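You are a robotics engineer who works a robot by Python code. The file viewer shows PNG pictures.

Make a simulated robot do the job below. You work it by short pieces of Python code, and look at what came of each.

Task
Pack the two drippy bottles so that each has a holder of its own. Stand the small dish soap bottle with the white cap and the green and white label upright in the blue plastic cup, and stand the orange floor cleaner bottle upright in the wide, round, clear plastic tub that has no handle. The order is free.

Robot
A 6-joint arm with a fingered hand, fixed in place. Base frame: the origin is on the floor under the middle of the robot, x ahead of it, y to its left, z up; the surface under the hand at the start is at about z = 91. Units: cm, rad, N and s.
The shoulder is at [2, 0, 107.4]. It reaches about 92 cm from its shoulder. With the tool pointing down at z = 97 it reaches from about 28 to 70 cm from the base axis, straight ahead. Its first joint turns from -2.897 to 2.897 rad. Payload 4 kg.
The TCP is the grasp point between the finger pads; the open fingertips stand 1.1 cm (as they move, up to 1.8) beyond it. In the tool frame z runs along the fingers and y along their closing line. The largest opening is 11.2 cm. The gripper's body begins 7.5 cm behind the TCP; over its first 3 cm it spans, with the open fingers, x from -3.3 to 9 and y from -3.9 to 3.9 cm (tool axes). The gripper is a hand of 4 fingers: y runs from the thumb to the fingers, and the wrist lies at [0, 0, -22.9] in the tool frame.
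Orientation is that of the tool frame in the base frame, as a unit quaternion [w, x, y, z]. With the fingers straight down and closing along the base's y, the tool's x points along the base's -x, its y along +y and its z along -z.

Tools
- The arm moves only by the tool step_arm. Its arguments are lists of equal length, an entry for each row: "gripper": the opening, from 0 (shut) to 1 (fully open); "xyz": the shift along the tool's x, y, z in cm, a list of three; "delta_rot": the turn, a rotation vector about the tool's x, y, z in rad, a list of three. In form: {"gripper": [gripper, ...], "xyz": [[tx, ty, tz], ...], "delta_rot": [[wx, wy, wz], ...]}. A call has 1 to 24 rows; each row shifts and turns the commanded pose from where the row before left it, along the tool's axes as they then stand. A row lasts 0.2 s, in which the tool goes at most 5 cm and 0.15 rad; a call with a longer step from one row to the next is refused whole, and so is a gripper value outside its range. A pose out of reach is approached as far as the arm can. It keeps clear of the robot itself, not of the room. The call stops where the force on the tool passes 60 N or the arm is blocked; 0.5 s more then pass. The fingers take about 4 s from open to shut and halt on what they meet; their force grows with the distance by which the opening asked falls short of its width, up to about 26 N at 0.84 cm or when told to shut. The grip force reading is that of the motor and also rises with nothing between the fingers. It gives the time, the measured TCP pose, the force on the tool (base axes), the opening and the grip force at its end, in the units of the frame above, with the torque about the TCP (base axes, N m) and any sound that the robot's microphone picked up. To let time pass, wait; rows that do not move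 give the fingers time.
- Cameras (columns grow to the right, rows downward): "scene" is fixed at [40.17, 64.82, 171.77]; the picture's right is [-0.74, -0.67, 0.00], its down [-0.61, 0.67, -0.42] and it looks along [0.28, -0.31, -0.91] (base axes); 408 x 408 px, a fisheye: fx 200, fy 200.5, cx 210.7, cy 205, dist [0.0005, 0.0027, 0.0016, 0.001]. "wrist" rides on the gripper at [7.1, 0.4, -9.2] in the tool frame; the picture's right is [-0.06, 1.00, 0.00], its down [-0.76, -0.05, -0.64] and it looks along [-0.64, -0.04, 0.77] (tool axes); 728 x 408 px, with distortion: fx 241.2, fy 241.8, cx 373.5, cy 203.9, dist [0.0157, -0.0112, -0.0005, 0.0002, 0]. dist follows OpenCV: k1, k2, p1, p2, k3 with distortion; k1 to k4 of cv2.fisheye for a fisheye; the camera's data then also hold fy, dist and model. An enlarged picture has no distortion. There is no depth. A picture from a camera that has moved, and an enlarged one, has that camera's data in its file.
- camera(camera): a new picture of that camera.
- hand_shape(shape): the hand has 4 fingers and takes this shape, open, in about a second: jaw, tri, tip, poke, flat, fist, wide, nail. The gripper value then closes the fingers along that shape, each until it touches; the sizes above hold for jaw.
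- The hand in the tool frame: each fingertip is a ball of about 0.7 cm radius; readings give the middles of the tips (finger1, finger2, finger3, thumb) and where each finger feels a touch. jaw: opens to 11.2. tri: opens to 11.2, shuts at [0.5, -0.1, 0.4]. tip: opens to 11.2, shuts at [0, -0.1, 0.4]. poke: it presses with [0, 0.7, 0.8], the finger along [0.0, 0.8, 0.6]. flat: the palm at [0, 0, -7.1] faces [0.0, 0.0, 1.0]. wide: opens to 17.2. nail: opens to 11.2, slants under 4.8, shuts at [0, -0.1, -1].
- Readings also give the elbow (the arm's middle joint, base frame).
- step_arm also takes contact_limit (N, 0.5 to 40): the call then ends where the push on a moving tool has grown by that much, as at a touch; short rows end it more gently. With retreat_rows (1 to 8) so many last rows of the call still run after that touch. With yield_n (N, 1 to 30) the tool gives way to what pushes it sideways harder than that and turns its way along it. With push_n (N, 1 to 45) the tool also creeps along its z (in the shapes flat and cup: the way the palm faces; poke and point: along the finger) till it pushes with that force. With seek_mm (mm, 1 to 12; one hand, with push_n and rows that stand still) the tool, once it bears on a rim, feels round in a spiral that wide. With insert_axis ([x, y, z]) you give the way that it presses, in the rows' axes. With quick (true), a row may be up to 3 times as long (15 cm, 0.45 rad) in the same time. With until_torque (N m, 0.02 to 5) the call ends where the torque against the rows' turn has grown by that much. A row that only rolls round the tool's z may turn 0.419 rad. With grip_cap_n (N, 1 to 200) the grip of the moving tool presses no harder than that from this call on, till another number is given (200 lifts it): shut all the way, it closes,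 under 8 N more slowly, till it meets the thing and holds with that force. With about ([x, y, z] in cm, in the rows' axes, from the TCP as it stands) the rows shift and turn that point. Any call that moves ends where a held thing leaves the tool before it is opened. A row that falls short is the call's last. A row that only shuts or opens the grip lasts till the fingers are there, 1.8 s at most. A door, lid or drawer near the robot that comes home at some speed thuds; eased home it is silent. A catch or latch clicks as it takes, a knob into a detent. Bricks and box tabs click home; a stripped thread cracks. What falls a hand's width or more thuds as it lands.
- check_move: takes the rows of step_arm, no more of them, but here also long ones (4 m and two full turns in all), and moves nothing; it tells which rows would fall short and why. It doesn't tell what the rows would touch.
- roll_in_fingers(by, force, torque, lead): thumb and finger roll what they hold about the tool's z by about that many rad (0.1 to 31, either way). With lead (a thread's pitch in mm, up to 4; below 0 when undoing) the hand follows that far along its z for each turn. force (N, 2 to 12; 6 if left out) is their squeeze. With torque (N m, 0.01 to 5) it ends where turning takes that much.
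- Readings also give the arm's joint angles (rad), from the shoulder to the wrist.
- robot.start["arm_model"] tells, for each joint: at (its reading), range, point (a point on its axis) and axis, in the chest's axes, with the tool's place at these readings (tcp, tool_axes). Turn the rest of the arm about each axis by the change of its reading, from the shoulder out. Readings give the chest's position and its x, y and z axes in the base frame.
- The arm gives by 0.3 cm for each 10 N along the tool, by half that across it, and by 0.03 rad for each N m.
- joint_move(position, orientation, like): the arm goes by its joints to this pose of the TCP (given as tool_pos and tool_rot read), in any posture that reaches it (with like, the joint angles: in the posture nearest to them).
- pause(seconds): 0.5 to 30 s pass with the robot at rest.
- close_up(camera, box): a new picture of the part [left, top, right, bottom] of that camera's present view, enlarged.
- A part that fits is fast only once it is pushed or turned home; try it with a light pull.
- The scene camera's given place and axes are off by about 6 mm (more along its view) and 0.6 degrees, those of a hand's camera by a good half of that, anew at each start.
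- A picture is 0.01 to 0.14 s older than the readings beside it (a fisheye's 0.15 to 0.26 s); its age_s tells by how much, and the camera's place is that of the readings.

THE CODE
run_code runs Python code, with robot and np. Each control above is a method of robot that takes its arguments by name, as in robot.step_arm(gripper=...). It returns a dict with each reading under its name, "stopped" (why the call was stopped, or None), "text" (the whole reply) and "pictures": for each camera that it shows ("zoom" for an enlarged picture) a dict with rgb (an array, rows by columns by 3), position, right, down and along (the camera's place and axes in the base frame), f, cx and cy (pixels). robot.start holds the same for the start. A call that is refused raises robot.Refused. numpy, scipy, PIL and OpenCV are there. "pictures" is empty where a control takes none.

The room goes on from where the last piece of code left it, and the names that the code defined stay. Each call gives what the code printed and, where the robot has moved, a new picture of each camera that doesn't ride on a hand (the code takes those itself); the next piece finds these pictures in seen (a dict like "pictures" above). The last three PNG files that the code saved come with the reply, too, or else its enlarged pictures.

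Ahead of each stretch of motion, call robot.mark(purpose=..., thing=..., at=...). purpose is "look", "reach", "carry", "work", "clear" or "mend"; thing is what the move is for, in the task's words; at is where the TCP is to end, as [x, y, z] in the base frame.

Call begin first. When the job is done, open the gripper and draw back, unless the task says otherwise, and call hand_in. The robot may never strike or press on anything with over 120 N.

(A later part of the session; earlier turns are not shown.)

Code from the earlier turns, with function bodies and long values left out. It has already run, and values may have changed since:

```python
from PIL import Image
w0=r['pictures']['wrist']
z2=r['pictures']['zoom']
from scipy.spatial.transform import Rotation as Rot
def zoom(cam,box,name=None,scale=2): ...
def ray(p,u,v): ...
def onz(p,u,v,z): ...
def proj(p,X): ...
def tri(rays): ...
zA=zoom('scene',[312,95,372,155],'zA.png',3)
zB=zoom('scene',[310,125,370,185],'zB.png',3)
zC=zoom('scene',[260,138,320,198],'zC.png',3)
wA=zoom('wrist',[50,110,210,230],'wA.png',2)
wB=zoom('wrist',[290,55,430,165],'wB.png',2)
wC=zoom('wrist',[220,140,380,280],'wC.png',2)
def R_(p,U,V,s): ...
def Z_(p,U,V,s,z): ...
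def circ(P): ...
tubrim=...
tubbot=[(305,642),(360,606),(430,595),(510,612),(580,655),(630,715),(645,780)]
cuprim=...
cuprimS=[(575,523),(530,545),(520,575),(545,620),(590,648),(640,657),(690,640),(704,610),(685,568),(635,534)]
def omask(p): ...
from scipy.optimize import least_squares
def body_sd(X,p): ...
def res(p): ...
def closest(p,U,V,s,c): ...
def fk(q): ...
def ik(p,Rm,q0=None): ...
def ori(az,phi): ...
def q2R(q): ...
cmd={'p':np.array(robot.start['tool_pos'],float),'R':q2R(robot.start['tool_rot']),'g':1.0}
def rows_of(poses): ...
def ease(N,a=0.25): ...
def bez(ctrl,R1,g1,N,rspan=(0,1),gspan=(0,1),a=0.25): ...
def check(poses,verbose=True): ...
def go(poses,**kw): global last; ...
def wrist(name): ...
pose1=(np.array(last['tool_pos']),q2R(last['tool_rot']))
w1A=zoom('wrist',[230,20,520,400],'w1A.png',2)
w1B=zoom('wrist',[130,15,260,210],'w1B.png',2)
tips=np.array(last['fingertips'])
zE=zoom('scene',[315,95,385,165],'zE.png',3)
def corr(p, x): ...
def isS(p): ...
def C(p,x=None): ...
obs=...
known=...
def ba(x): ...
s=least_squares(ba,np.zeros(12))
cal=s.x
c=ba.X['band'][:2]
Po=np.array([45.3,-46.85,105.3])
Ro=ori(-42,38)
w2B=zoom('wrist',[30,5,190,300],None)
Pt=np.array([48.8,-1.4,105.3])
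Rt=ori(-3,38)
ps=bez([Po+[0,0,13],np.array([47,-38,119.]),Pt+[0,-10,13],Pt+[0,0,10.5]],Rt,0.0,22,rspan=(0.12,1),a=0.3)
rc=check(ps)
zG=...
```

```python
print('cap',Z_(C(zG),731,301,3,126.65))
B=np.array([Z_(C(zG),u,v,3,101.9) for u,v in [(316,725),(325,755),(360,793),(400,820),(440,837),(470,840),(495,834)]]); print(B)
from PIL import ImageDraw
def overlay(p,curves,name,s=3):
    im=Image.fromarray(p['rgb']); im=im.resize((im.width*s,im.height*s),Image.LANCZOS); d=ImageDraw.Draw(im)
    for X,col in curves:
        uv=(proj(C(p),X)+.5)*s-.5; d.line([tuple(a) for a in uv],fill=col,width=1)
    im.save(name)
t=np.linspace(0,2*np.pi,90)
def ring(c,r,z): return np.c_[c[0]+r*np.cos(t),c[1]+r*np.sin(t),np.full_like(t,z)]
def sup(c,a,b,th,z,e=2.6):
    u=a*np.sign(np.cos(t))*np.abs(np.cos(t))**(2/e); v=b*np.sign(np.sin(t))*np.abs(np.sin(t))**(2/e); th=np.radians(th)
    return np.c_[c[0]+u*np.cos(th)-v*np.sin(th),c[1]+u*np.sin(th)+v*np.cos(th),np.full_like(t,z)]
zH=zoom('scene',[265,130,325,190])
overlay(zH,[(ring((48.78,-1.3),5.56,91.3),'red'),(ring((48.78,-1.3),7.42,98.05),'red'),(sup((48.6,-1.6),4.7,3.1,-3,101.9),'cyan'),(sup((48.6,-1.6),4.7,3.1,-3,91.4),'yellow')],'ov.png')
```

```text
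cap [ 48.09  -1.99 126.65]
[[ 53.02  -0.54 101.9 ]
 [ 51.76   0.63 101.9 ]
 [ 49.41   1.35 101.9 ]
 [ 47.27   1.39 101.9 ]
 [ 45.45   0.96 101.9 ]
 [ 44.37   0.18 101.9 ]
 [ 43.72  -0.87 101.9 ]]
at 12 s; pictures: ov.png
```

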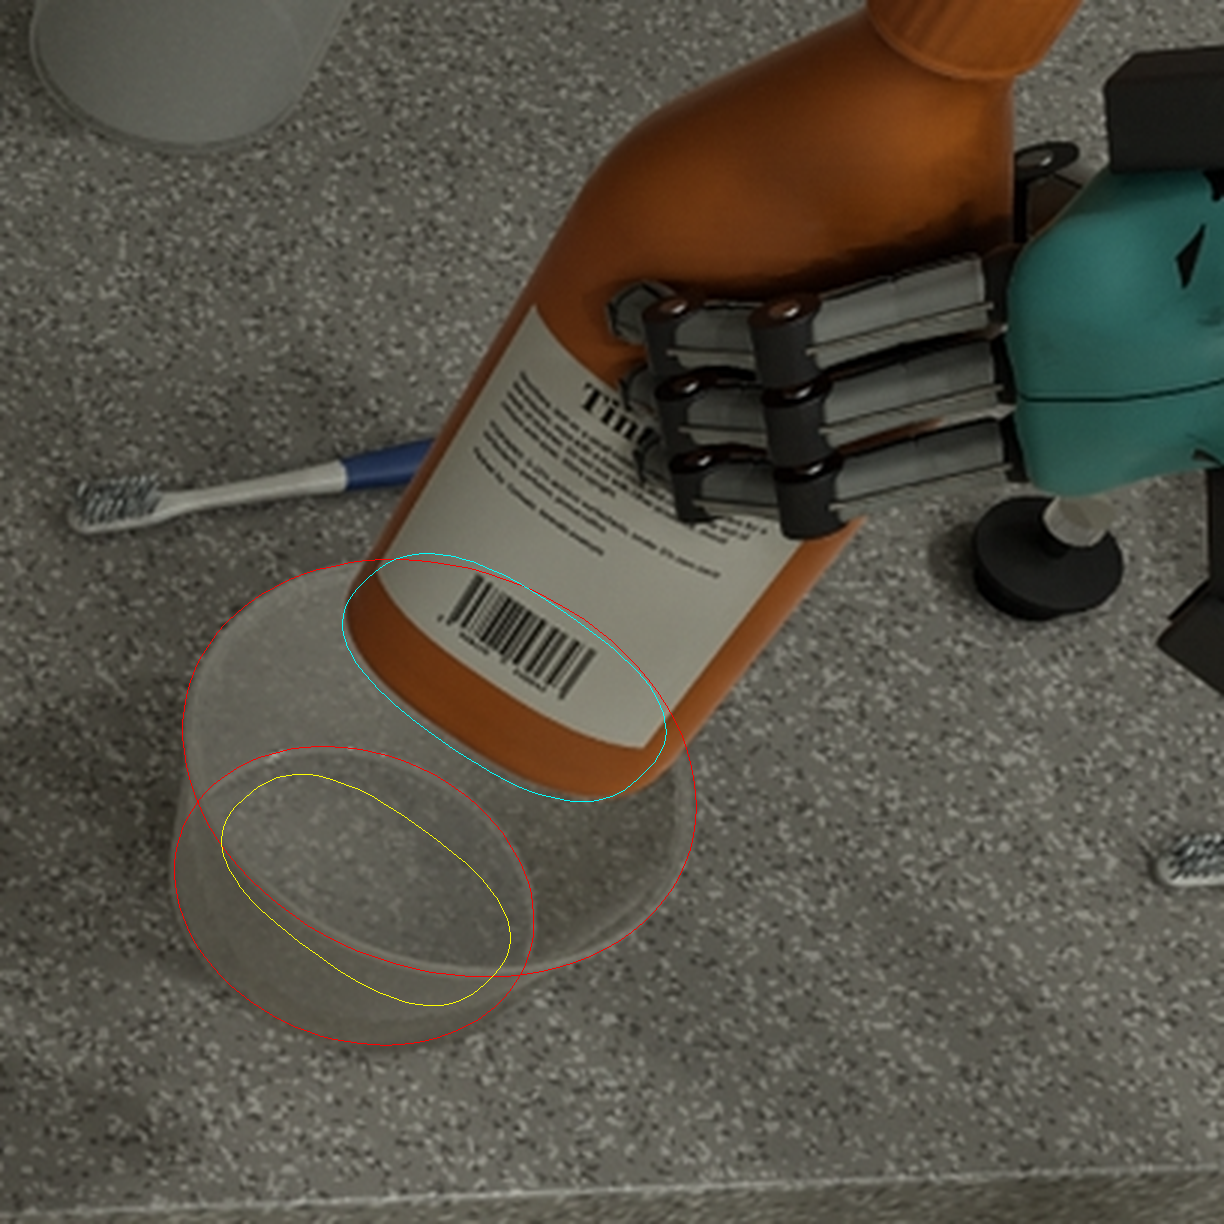

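```python
Pt=np.array([49.1,-1.15,105.4])
robot.mark(purpose='carry',thing='orange floor cleaner bottle',at=Pt.tolist())
ps=bez([Pt+[0,0,6],Pt+[0,0,1.0]],Rt,0.0,8,a=0.4)
r=go(ps)
if not r['stopped'] and r['contact_force'][2]<-3:
    ps=[(cmd['p']-[0,0,0.15*(i+1)],Rt,0.0) for i in range(10)]
    r=go(ps,contact_limit=3)
zI=zoom('scene',[255,115,335,195],'zI.png',3)
```

```text
clock: 13.5
tool_pos: [49.01, -1.21, 106.28]
tool_rot: [0.438, 0.024, 0.899, -0.014]
contact_force: [-0.2, -0.7, -4.8]
wrist_torque: [0.0, -0.03, -0.01]
grip_width: 5.41
finger_force: 26.1
shape: jaw
fingertips: [[1.93, 3.25, 0.39], [-0.05, 3.35, 0.44], [-1.95, 3.28, 0.37], [0.08, -3.64, 0.27]]
touch: [[1.87, 2.84, 0.46], [0.05, 2.93, 0.47], [-1.91, 2.89, 0.43], [0.09, -3.21, 0.18]]
joint angles: [-0.01, 0.194, 0.0, 2.438, 0.059, -0.396, -1.51]
elbow: [13.06, 0.14, 144.75]
joints allow a turn about the tool's z of: [4.538, -1.396]
chest position: [-0.03, 0.07, 107.47]
chest axes: [[1.0, 0.0, -0.0001], [0.0, 1.0, 0.0], [0.0001, 0.0, 1.0]]
stopped: None | cmd [ 49.1   -1.15 106.4 ] err [-0.09 -0.06 -0.12] [-0.004, 0.001, -0.003]
clock: 15.5
tool_pos: [49.2, -1.17, 105.57]
tool_rot: [0.438, 0.025, 0.898, -0.014]
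contact_force: [-0.4, 1.1, -3.4]
wrist_torque: [0.0, 0.0, -0.01]
grip_width: 5.41
finger_force: 26.0
shape: jaw
fingertips: [[1.93, 3.25, 0.39], [0.04, 3.4, 0.39], [-1.95, 3.28, 0.37], [0.08, -3.64, 0.27]]
touch: [[1.91, 2.92, 0.49], [0.07, 2.94, 0.41], [-1.85, 2.96, 0.46], [0.02, -3.23, 0.22]]
joint angles: [-0.01, 0.215, 0.0, 2.445, 0.059, -0.424, -1.51]
elbow: [13.9, -0.04, 144.81]
joints allow a turn about the tool's z of: [4.538, -1.396]
chest position: [-0.04, 0.07, 107.47]
chest axes: [[1.0, 0.0, 0.0], [0.0, 1.0, 0.0], [0.0, 0.0, 1.0]]
stopped in row 7: the force on the tool changed by as much as was asked; the commanded pose now lies on the row's line, as far along as the tool got
stopped: stopped in row 7: the force on the tool changed by as much as was asked; the commanded pose now lies on the row's line, as far along as the tool got | cmd [ 49.2   -1.17 105.57] err [0. 0. 0.] [0.0, 0.0, 0.0]
at 15 s; pictures: scene, zI.png
```

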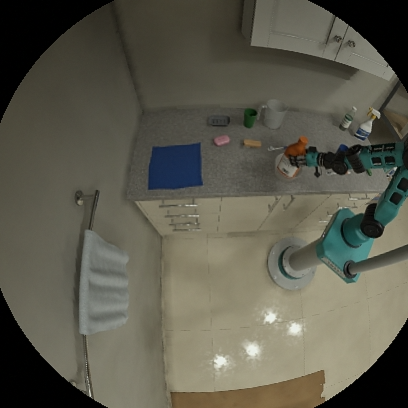

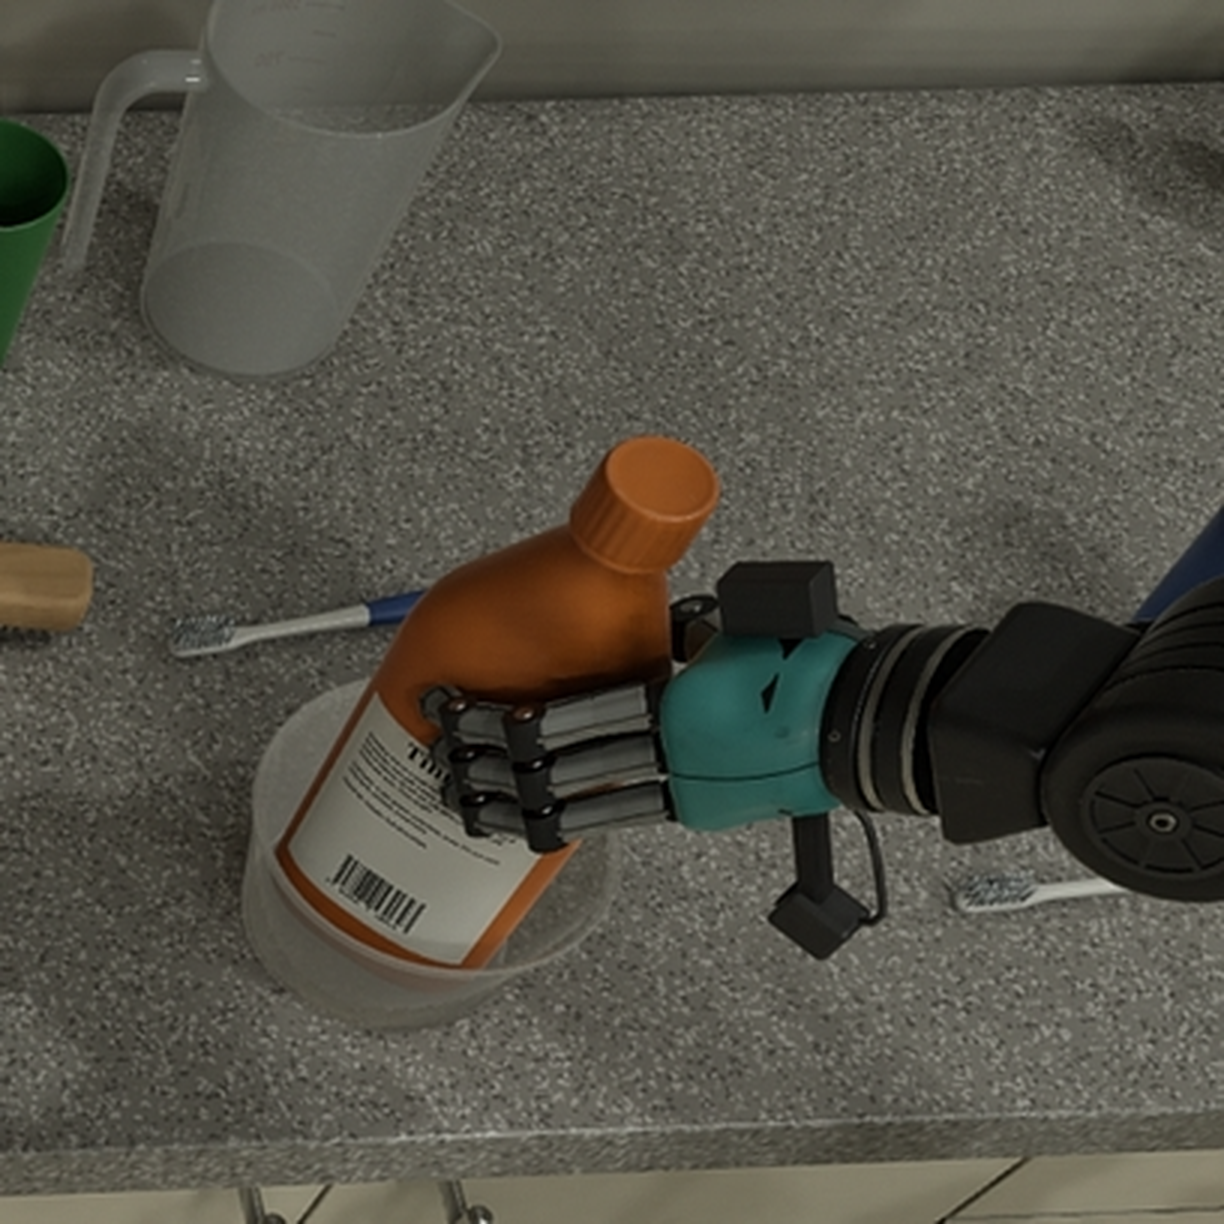

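```python
pose_t=(np.array(last['tool_pos']),q2R(last['tool_rot']))
obs['soapcap'].append((w2B,743,760,2)); obs['band'].append((w2B,708,499,2))
obs['corner'].append((w2B,470,295,2)); obs['spraylab'].append((w2B,37,406,2))
s=least_squares(ba,np.zeros(12)); cal=s.x; print(np.round(cal,4).tolist(),s.cost); ba(cal)
for k in ('soapcap','band','cup','ocap','nozzle','spraylab'): print(k,ba.X[k])
c=ba.X['band'][:2]
for pt in [(532,80),(822,155),(537,205),(829,252),(565,498),(851,498),(574,555),(850,560)]: print(pt,closest(C(w2B),*pt,2,c))
Ps=np.array([c[0],c[1],103.5]); Rs=ori(-66,45); hs=np.array([np.cos(np.radians(-66)),np.sin(np.radians(-66)),0])
preS=Ps-7.5*hs+[0,0,4]
save=dict(cmd); cmd['g']=0.82; P0=cmd['p'].copy()
ps=bez([P0+[-9,1,10],P0+[-12,3,16],np.array([36,-25,120.]),preS-10*hs+[0,0,5],preS],Rs,0.82,24,rspan=(0.1,1),a=0.3)
rc=check(ps)
q=np.array(last['joint angles'])
for p,Rm,g in ps:
    q,e=ik(p,Rm,q); print(p,'q4',q[3].round(2),'f3',p+Rm@[-1.9,5.2,.4],'f1',p+Rm@[1.9,5.2,.4],'th',p+Rm@[0,-5.4,.3])
cmd.update(save)
```

```text
[0.4579, 0.0458, 0.9081, -0.0069, 0.0026, -0.0109, -0.2166, -0.0541, 0.5144, -0.002, 0.0048, -0.0032] 19.18477699318513
soapcap [ 36.63 -68.65 111.26]
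band [ 36.52 -68.8  103.11]
cup [ 29.31 -35.96 101.05]
ocap [ 45.37 -46.81 116.06]
nozzle [ 28.48 -70.34 117.01]
spraylab [ 26.9  -69.56 101.11]
(532, 80) (np.float64(91.8), 2.81)
(822, 155) (np.float64(91.5), 3.03)
(537, 205) (np.float64(95.2), 2.92)
(829, 252) (np.float64(94.8), 3.02)
(565, 498) (np.float64(103.1), 2.9)
(851, 498) (np.float64(103.1), 3.09)
(574, 555) (np.float64(104.7), 2.83)
(850, 560) (np.float64(105.2), 2.95)
max step 4.48 0.073
every row is in reach
fingertips at the last pose, as now bent (base frame): [[36.2, -59.8, 105.6], [36.8, -60.9, 107.0], [37.3, -62.2, 108.3], [30.3, -63.8, 107.0]]
[ 48.99  -1.15 105.8 ] q4 2.45 f3 [ 50.77   3.96 107.04] f1 [ 48.44   4.09 104.04] th [ 48.92  -6.55 105.63]
[ 48.37  -1.07 106.5 ] q4 2.46 f3 [ 50.15   4.04 107.73] f1 [ 47.82   4.16 104.74] th [ 48.3   -6.48 106.33]
[ 47.35  -0.96 107.66] q4 2.47 f3 [ 49.14   4.15 108.9 ] f1 [ 46.8    4.28 105.9 ] th [ 47.28  -6.36 107.5 ]
[ 45.94  -0.85 109.32] q4 2.48 f3 [ 47.72   4.26 110.55] f1 [ 45.39   4.39 107.56] th [ 45.87  -6.25 109.15]
[ 44.15  -0.95 111.46] q4 2.49 f3 [ 45.95   4.16 112.7 ] f1 [ 43.62   4.29 109.7 ] th [ 44.06  -6.35 111.29]
[ 42.04  -1.87 113.97] q4 2.49 f3 [ 44.13   3.12 115.21] f1 [ 41.79   3.4  112.23] th [ 41.65  -7.26 113.78]
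[ 39.98  -4.51 116.15] q4 2.47 f3 [ 42.4    0.33 117.41] f1 [ 40.06   0.77 114.44] th [ 39.23  -9.86 115.95]
[ 38.42  -8.5  117.36] q4 2.46 f3 [ 41.18  -3.85 118.61] f1 [ 38.87  -3.23 115.67] th [ 37.29 -13.78 117.13]
[ 37.29 -12.81 117.79] q4 2.44 f3 [ 40.39  -8.38 119.05] f1 [ 38.11  -7.57 116.13] th [ 35.78 -17.99 117.54]
[ 36.39 -17.19 117.8 ] q4 2.41 f3 [ 39.81 -13.01 119.06] f1 [ 37.57 -12.02 116.15] th [ 34.51 -22.25 117.54]
[ 35.62 -21.59 117.53] q4 2.37 f3 [ 39.35 -17.67 118.78] f1 [ 37.16 -16.52 115.9 ] th [ 33.37 -26.51 117.25]
[ 34.94 -25.99 117.06] q4 2.33 f3 [ 38.94 -22.36 118.3 ] f1 [ 36.83 -21.03 115.44] th [ 32.34 -30.73 116.78]
[ 34.32 -30.38 116.43] q4 2.27 f3 [ 38.59 -27.06 117.67] f1 [ 36.56 -25.56 114.82] th [ 31.39 -34.92 116.15]
[ 33.76 -34.76 115.67] q4 2.21 f3 [ 38.27 -31.76 116.89] f1 [ 36.33 -30.11 114.07] th [ 30.51 -39.07 115.38]
[ 33.26 -39.12 114.78] q4 2.13 f3 [ 37.98 -36.46 115.99] f1 [ 36.15 -34.66 113.19] th [ 29.7  -43.18 114.5 ]
[ 32.84 -43.47 113.78] q4 2.05 f3 [ 37.74 -41.16 114.97] f1 [ 36.03 -39.21 112.19] th [ 28.99 -47.26 113.5 ]
[ 32.51 -47.78 112.66] q4 1.95 f3 [ 37.58 -45.83 113.82] f1 [ 35.99 -43.76 111.06] th [ 28.4  -51.28 112.39]
[ 32.33 -51.65 111.52] q4 1.86 f3 [ 37.52 -50.05 112.66] f1 [ 36.06 -47.86 109.92] th [ 28.   -54.88 111.27]
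[ 32.33 -54.9  110.46] q4 1.76 f3 [ 37.6  -53.59 111.57] f1 [ 36.24 -51.31 108.85] th [ 27.82 -57.88 110.21]
[ 32.48 -57.53 109.49] q4 1.68 f3 [ 37.81 -56.46 110.59] f1 [ 36.55 -54.11 107.88] th [ 27.84 -60.3  109.26]
[ 32.75 -59.52 108.67] q4 1.61 f3 [ 38.13 -58.65 109.76] f1 [ 36.94 -56.25 107.06] th [ 28.02 -62.13 108.45]
[ 33.09 -60.9  108.04] q4 1.55 f3 [ 38.48 -60.16 109.11] f1 [ 37.34 -57.73 106.42] th [ 28.29 -63.39 107.82]
[ 33.36 -61.7  107.64] q4 1.52 f3 [ 38.77 -61.04 108.7 ] f1 [ 37.67 -58.59 106.01] th [ 28.53 -64.11 107.42]
[ 33.47 -61.95 107.5 ] q4 1.51 f3 [ 38.88 -61.32 108.56] f1 [ 37.79 -58.87 105.87] th [ 28.62 -64.34 107.29]
at 15 s; pictures: scene
```

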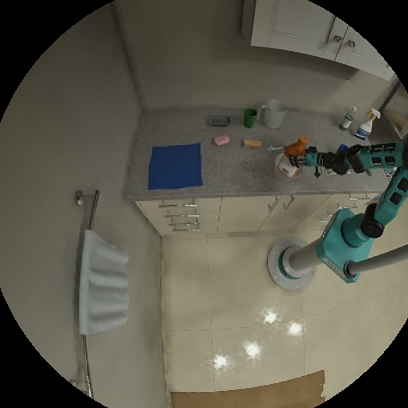

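```python
P0=cmd['p'].copy(); Pb=P0+[-7.7,-0.3,9.5]
robot.mark(purpose='clear',thing='orange floor cleaner bottle',at=Pb.tolist())
P1=P0-[0,0,0.1]
r=go([(P1,cmd['R'],0.0),(P1,cmd['R'],0.82)])
if r['grip_width']>8.5 and not r.get('touch'):
    r=go(bez([P0+[-4.5,0.35,5],Pb],ori(-5,41),0.82,7,a=0.4))
    if not r['stopped']:
        robot.mark(purpose='reach',thing='small dish soap bottle',at=Ps.tolist())
        ps=bez([np.array([37,-10,119.]),np.array([33,-30,117.]),preS-10*hs+[0,0,5],preS],Rs,0.82,21,a=0.3)
        r=go(ps)
        w4=wrist('w4.png'); pose4=(np.array(last['tool_pos']),q2R(last['tool_rot'])); tips4=np.array(last['fingertips'])
        w4A=zoom('wrist',[280,0,460,280],'w4A.png',2)
zJ=zoom('scene',[255,115,335,195],'zJ.png',2)
```

```text
clock: 17.3
tool_pos: [49.04, -1.09, 105.51]
tool_rot: [0.439, 0.024, 0.898, -0.014]
contact_force: [0.6, -0.6, -0.1]
wrist_torque: [0.05, 0.01, 0.0]
grip_width: 9.08
finger_force: 0.0
shape: jaw
fingertips: [[1.88, 5.12, 0.48], [-0.03, 5.23, 0.54], [-1.93, 5.23, 0.55], [0.05, -5.35, 0.36]]
joint angles: [-0.01, 0.215, 0.0, 2.447, 0.061, -0.428, -1.508]
elbow: [13.9, -0.04, 144.81]
joints allow a turn about the tool's z of: [4.538, -1.396]
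chest position: [-0.04, 0.07, 107.47]
chest axes: [[1.0, 0.0, 0.0], [0.0, 1.0, 0.0], [0.0, 0.0, 1.0]]
stopped: None | cmd [ 49.2   -1.17 105.47] err [-0.16  0.08  0.04] [-0.001, -0.002, 0.002]
clock: 19.1
tool_pos: [41.35, -1.58, 115.11]
tool_rot: [0.416, 0.037, 0.909, -0.015]
contact_force: [1.1, 0.3, 1.2]
wrist_torque: [0.03, 0.0, 0.0]
grip_width: 9.1
finger_force: 0.1
shape: jaw
fingertips: [[1.88, 5.12, 0.48], [-0.03, 5.23, 0.54], [-1.93, 5.23, 0.55], [0.05, -5.35, 0.36]]
joint angles: [-0.012, -0.188, 0.0, 2.447, 0.065, 0.026, -1.511]
elbow: [-1.37, -0.01, 146.37]
joints allow a turn about the tool's z of: [4.363, -1.396]
chest position: [-0.04, 0.07, 107.47]
chest axes: [[1.0, 0.0, 0.0], [0.0, 1.0, 0.0], [0.0, 0.0, 1.0]]
stopped: None | cmd [ 41.5   -1.47 115.07] err [-0.15 -0.11  0.04] [0.003, -0.003, 0.008]
clock: 23.6
tool_pos: [33.63, -62.05, 107.24]
tool_rot: [0.321, 0.501, 0.777, -0.204]
contact_force: [0.2, 0.0, -0.3]
wrist_torque: [0.01, 0.04, -0.03]
grip_width: 9.1
finger_force: 0.2
shape: jaw
fingertips: [[1.88, 5.12, 0.48], [-0.03, 5.23, 0.54], [-1.93, 5.23, 0.55], [0.05, -5.35, 0.36]]
joint angles: [1.08, 0.637, 0.0, 1.499, 0.044, 0.223, -1.531]
elbow: [14.2, -22.93, 136.39]
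joints allow a turn about the tool's z of: [4.538, -1.396]
chest position: [-0.04, 0.07, 107.47]
chest axes: [[1.0, 0.0, 0.0], [0.0, 1.0, 0.0], [0.0, 0.0, 1.0]]
stopped: None | cmd [ 33.47 -61.95 107.5 ] err [ 0.16 -0.1  -0.26] [0.006, -0.002, 0.008]
at 24 s; pictures: scene, w4.png, w4A.png, zJ.png
```

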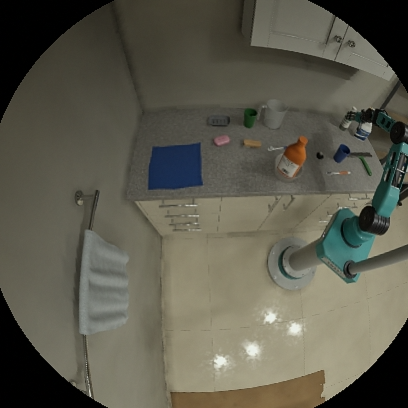

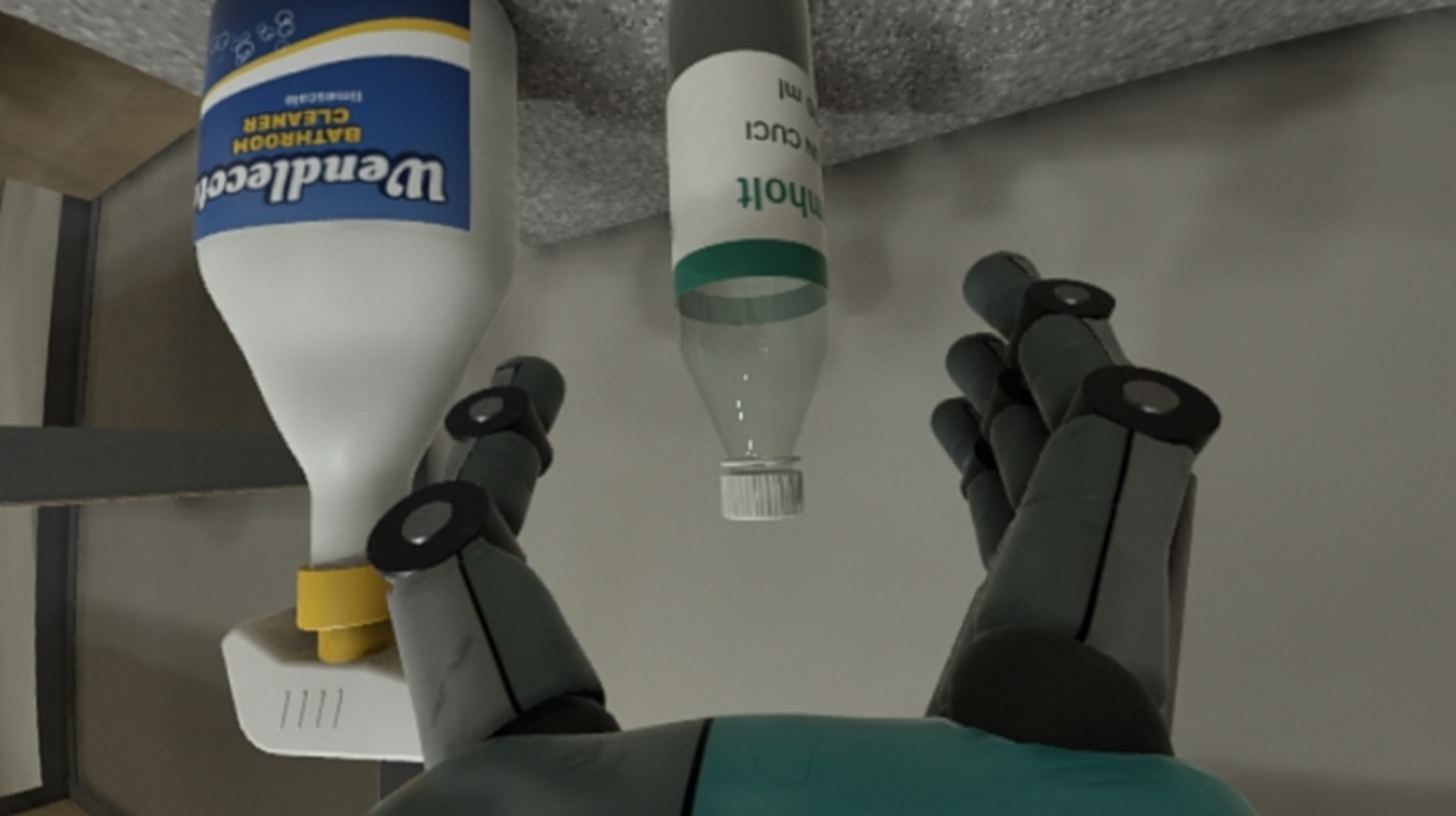

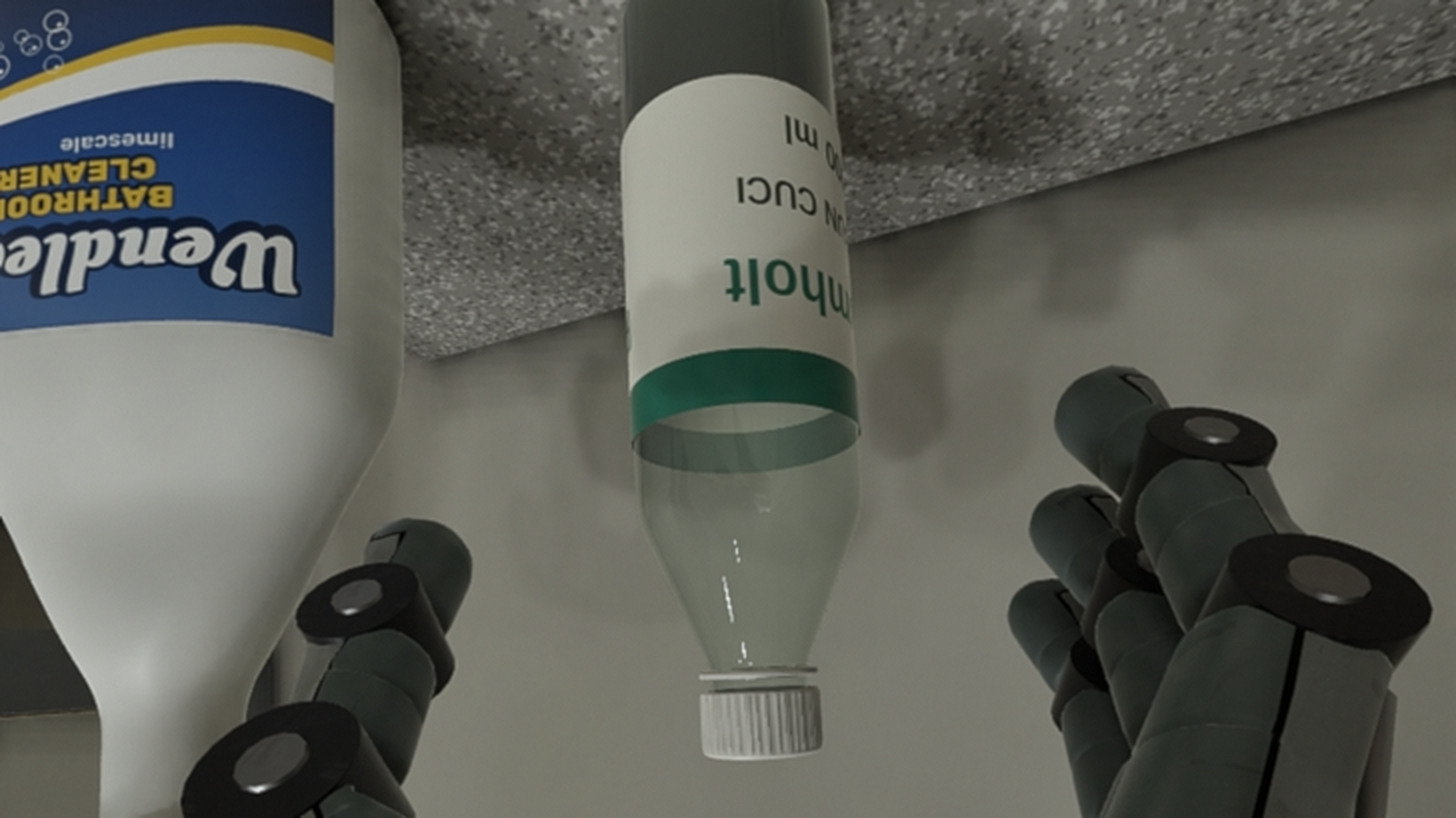

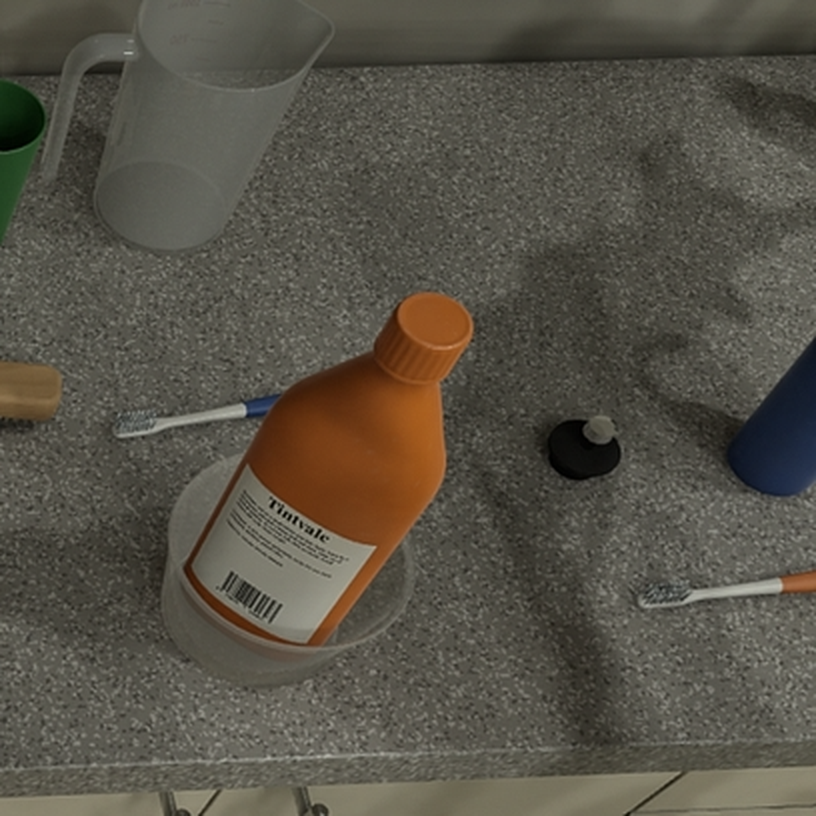

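```python
obs['soapcap'].append((w4A,762,749,2)); obs['band'].append((w4A,746,437,2))
obs['corner'].append((w4A,433,359,2)); obs['spraylab'].append((w4A,333,336,2))
s=least_squares(ba,np.zeros(12)); cal=s.x; print(np.round(cal,4).tolist(),s.cost); ba(cal)
for k in ('soapcap','band','cup','ocap','nozzle','spraylab','corner'):
    print(k,ba.X[k],np.round(tri([R_(C(p),u,v,s_) for p,u,v,s_ in obs[k]])[1],2), 'wrist only',tri([R_(C(p),u,v,s_) for p,u,v,s_ in obs[k] if not isS(p)])[0] if len(obs[k])>3 else '')
c=ba.X['band'][:2]
for pt in [(622,30),(830,30),(621,150),(841,145),(631,440),(860,432),(641,510),(860,505),(701,700),(820,695)]: print(pt,closest(C(w4A),*pt,2,c))
for z in (100.8,101.1,101.4): print('cup rim',z,circ([Z_(C(wB),u,v,2,z) for u,v in cuprim])[:2],circ([Z_(C(zB),u,v,3,z) for u,v in cuprimS])[:2])
print('cup bottom in',circ([Z_(C(wB),u,v,2,91.4) for u,v in [(490,215),(497,280),(530,330),(575,359),(625,368),(670,356),(705,328),(725,295)]])[:2])
```

```text
[0.7706, -0.1237, 0.4454, -0.004, -0.0048, -0.0047, -0.2589, 0.0132, 0.4897, -0.0042, 0.0045, 0.0051] 31.530970524608232
soapcap [ 36.54 -68.79 111.11] [0.01 0.04 0.15 0.16 0.17] wrist only [ 36.55 -68.81 111.12]
band [ 36.49 -68.8  102.97] [0.18 0.12 0.11 0.25 0.2 ] wrist only [ 36.41 -68.66 103.02]
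cup [ 29.42 -35.92 100.98] [0.01 0.01] wrist only 
ocap [ 45.3  -46.82 116.15] [0.06 0.06] wrist only 
nozzle [ 28.38 -70.18 116.88] [0.1 0.1] wrist only 
spraylab [ 26.87 -69.56 100.92] [0.15 0.15 0.18 0.1  0.07] wrist only [ 26.84 -69.61 100.93]
corner [ 28.56 -93.11  91.34] [0.17 0.09 0.02 0.17] wrist only [ 28.65 -92.48  91.52]
(622, 30) (np.float64(91.2), 2.73)
(830, 30) (np.float64(91.8), 3.02)
(621, 150) (np.float64(94.8), 2.9)
(841, 145) (np.float64(95.1), 3.09)
(631, 440) (np.float64(102.8), 2.96)
(860, 432) (np.float64(103.0), 3.04)
(641, 510) (np.float64(104.7), 2.79)
(860, 505) (np.float64(104.9), 2.91)
(701, 700) (np.float64(109.6), 1.48)
(820, 695) (np.float64(109.7), 1.57)
cup rim 100.8 (array([ 29.6 , -35.95]), np.float64(3.7)) (array([ 29.45, -36.19]), np.float64(3.65))
cup rim 101.1 (array([ 29.5, -35.9]), np.float64(3.67)) (array([ 29.49, -35.77]), np.float64(3.64))
cup rim 101.4 (array([ 29.4 , -35.85]), np.float64(3.64)) (array([ 29.53, -35.34]), np.float64(3.62))
cup bottom in (array([ 29.55, -35.91]), np.float64(2.68))
at 24 s; pictures: none, as the robot has not moved
```

```python
Ps=np.array([36.46,-68.48,103.55])
robot.mark(purpose='reach',thing='small dish soap bottle',at=Ps.tolist())
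ps=bez([Ps],Rs,0.74,7,gspan=(0.4,1),a=0.35)+[(Ps,Rs,0.0)]
r=go(ps,grip_cap_n=16)
w5=wrist('w5.png'); pose5=(np.array(last['tool_pos']),q2R(last['tool_rot'])); tips5=np.array(last['fingertips'])
zK=zoom('scene',[320,95,380,155],'zK.png',3)
```

```text
clock: 27.6
tool_pos: [36.82, -68.48, 103.24]
tool_rot: [0.321, 0.501, 0.777, -0.205]
contact_force: [0.4, 0.3, -1.5]
wrist_torque: [0.03, 0.03, 0.03]
grip_width: 5.13
finger_force: 16.2
shape: jaw
fingertips: [[1.86, 2.89, 0.38], [0.01, 3.18, 0.37], [-1.88, 2.99, 0.43], [-0.03, -3.54, 0.29]]
touch: [[1.84, 2.53, 0.53], [-0.04, 2.66, 0.39], [-1.84, 2.58, 0.26], [-0.04, -3.12, 0.34]]
joint angles: [1.086, 0.869, 0.0, 1.166, 0.04, 0.325, -1.539]
elbow: [16.65, -28.39, 129.93]
joints allow a turn about the tool's z of: [4.538, -1.396]
chest position: [-0.04, 0.07, 107.47]
chest axes: [[1.0, 0.0, 0.0], [0.0, 1.0, 0.0], [0.0, 0.0, 1.0]]
stopped: None | cmd [ 36.46 -68.48 103.55] err [ 0.36  0.   -0.31] [0.005, -0.001, 0.008]
at 28 s; pictures: scene, w5.png, zK.png
```

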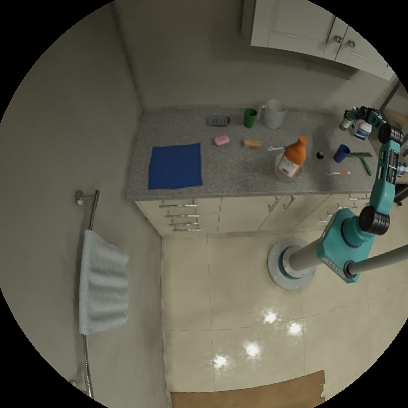

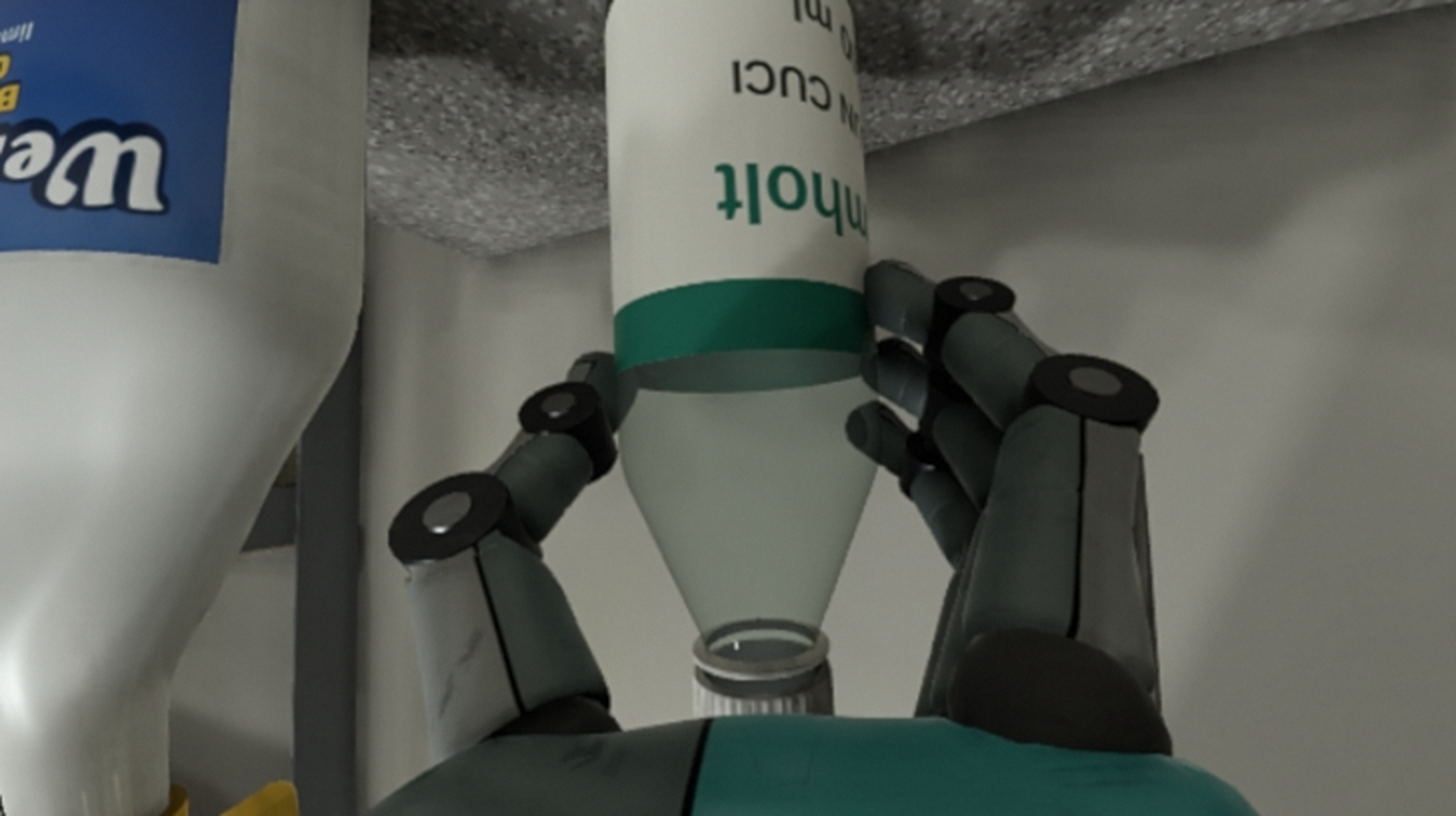

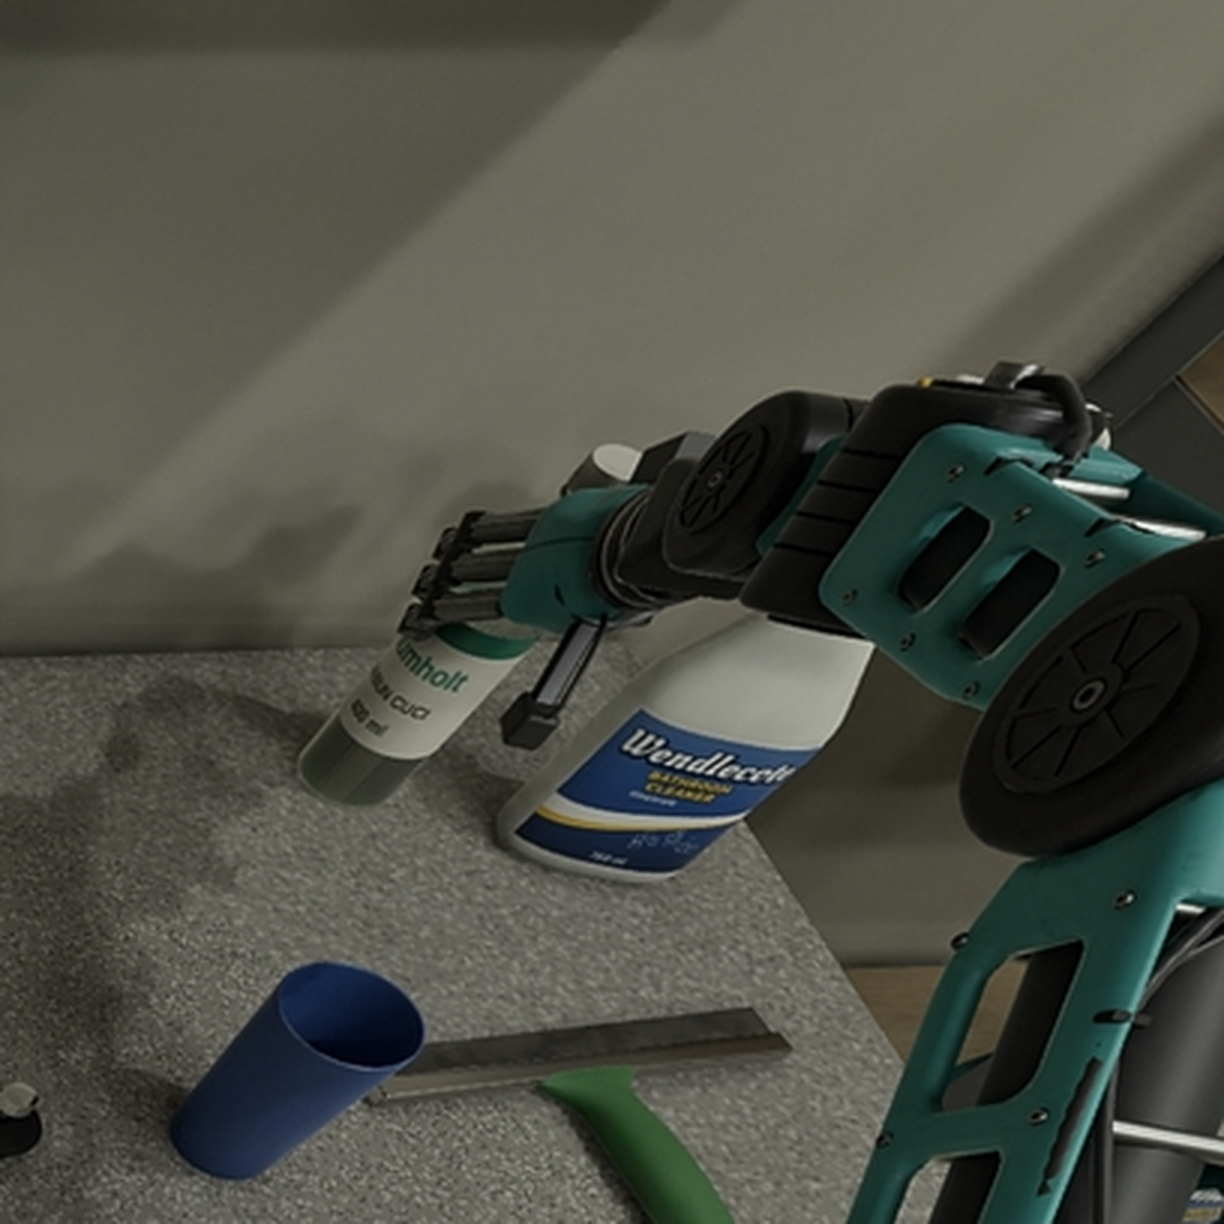

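```python
w5A=zoom('wrist',[270,0,470,360])
offB=pose5[1].T@(np.array([36.62,-68.76,91.0])-pose5[0]); upT=pose5[1].T@np.array([0,0,1.]); print(offB,upT)
Rc=ori(-53,45)
# make the bottle's axis exactly vertical
a=Rc@upT; Rc=Rot.from_rotvec(np.cross(a,[0,0,1])).as_matrix()@Rc
cup=np.array([29.42,-35.9])
Pc=np.r_[cup,102.6]-Rc@offB; print(Pc)
robot.mark(purpose='carry',thing='small dish soap bottle',at=(Pc-[0,0,11.2]).tolist())
ps=bez([Ps+[0.5,0.7,9],np.array([34.5,-57,119.]),Pc+[1.5,-6,3],Pc],Rc,0.0,19,rspan=(0.15,1),a=0.33)
print(np.array([p for p,_,_ in ps]))
rc=check(ps)
if 'every row is in reach' in rc['text']:
    r=go(ps)
    w6=wrist('w6.png'); pose6=(np.array(last['tool_pos']),q2R(last['tool_rot']))
    zL=zoom('scene',[320,115,380,175],'zL.png',3)
    b=pose6[0]+pose6[1]@offB; print('base',b,'axis',pose6[1]@upT)
    overlay(zL,[(ring(cup,3.66,101.0),'red'),(ring(b,2.9,b[2]+.4),'cyan'),(ring(b,3.0,b[2]+3.95),'cyan'),(ring(b,3.0,b[2]+11.97),'cyan'),(ring(b,1.52,b[2]+20.1),'cyan'),(ring(b,2.9,101),'yellow')],'ov.png')
```

```text
[ 8.5  -0.34  8.81] [-0.7   0.   -0.71]
[ 29.55 -35.58 114.84]
[[ 36.47 -68.46 103.8 ]
 [ 36.5  -68.35 104.54]
 [ 36.52 -68.07 105.76]
 [ 36.47 -67.42 107.4 ]
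 [ 36.31 -66.24 109.31]
 [ 35.98 -64.38 111.31]
 [ 35.49 -61.9  113.14]
 [ 34.92 -59.15 114.55]
 [ 34.29 -56.25 115.59]
 [ 33.63 -53.26 116.31]
 [ 32.96 -50.22 116.74]
 [ 32.26 -47.16 116.91]
 [ 31.57 -44.11 116.82]
 [ 30.95 -41.44 116.52]
 [ 30.44 -39.28 116.11]
 [ 30.05 -37.63 115.65]
 [ 29.77 -36.48 115.24]
 [ 29.61 -35.8  114.95]
 [ 29.55 -35.58 114.84]]
max step 3.14 0.021
every row is in reach
fingertips at the last pose, as now bent (base frame): [[31.3, -33.1, 113.1], [32.3, -34.0, 114.4], [33.0, -35.2, 115.7], [26.9, -38.1, 114.4]]
clock: 31.7
tool_pos: [29.57, -35.82, 114.75]
tool_rot: [0.339, 0.413, 0.828, -0.167]
contact_force: [0.8, 0.4, -2.5]
wrist_torque: [0.03, -0.01, -0.02]
grip_width: 5.1
finger_force: 16.2
shape: jaw
fingertips: [[1.86, 2.89, 0.38], [0.01, 3.18, 0.37], [-1.93, 2.87, 0.37], [-0.03, -3.54, 0.29]]
touch: [[1.88, 2.47, 0.48], [0.04, 2.68, 0.35], [-1.74, 2.59, 0.21], [-0.11, -3.09, 0.39]]
joint angles: [0.906, -0.021, 0.0, 2.243, 0.01, 0.143, -1.559]
elbow: [3.94, -2.41, 146.26]
joints allow a turn about the tool's z of: [4.538, -1.396]
chest position: [-0.04, 0.07, 107.47]
chest axes: [[1.0, 0.0, 0.0], [0.0, 1.0, 0.0], [0.0, 0.0, 1.0]]
stopped: None | cmd [ 29.55 -35.58 114.84] err [ 0.02 -0.24 -0.09] [0.005, 0.003, 0.001]
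base [ 29.39 -36.07 102.51] axis [ 0.   -0.01  1.  ]
at 32 s; pictures: scene, w6.png, zL.png, ov.png
```

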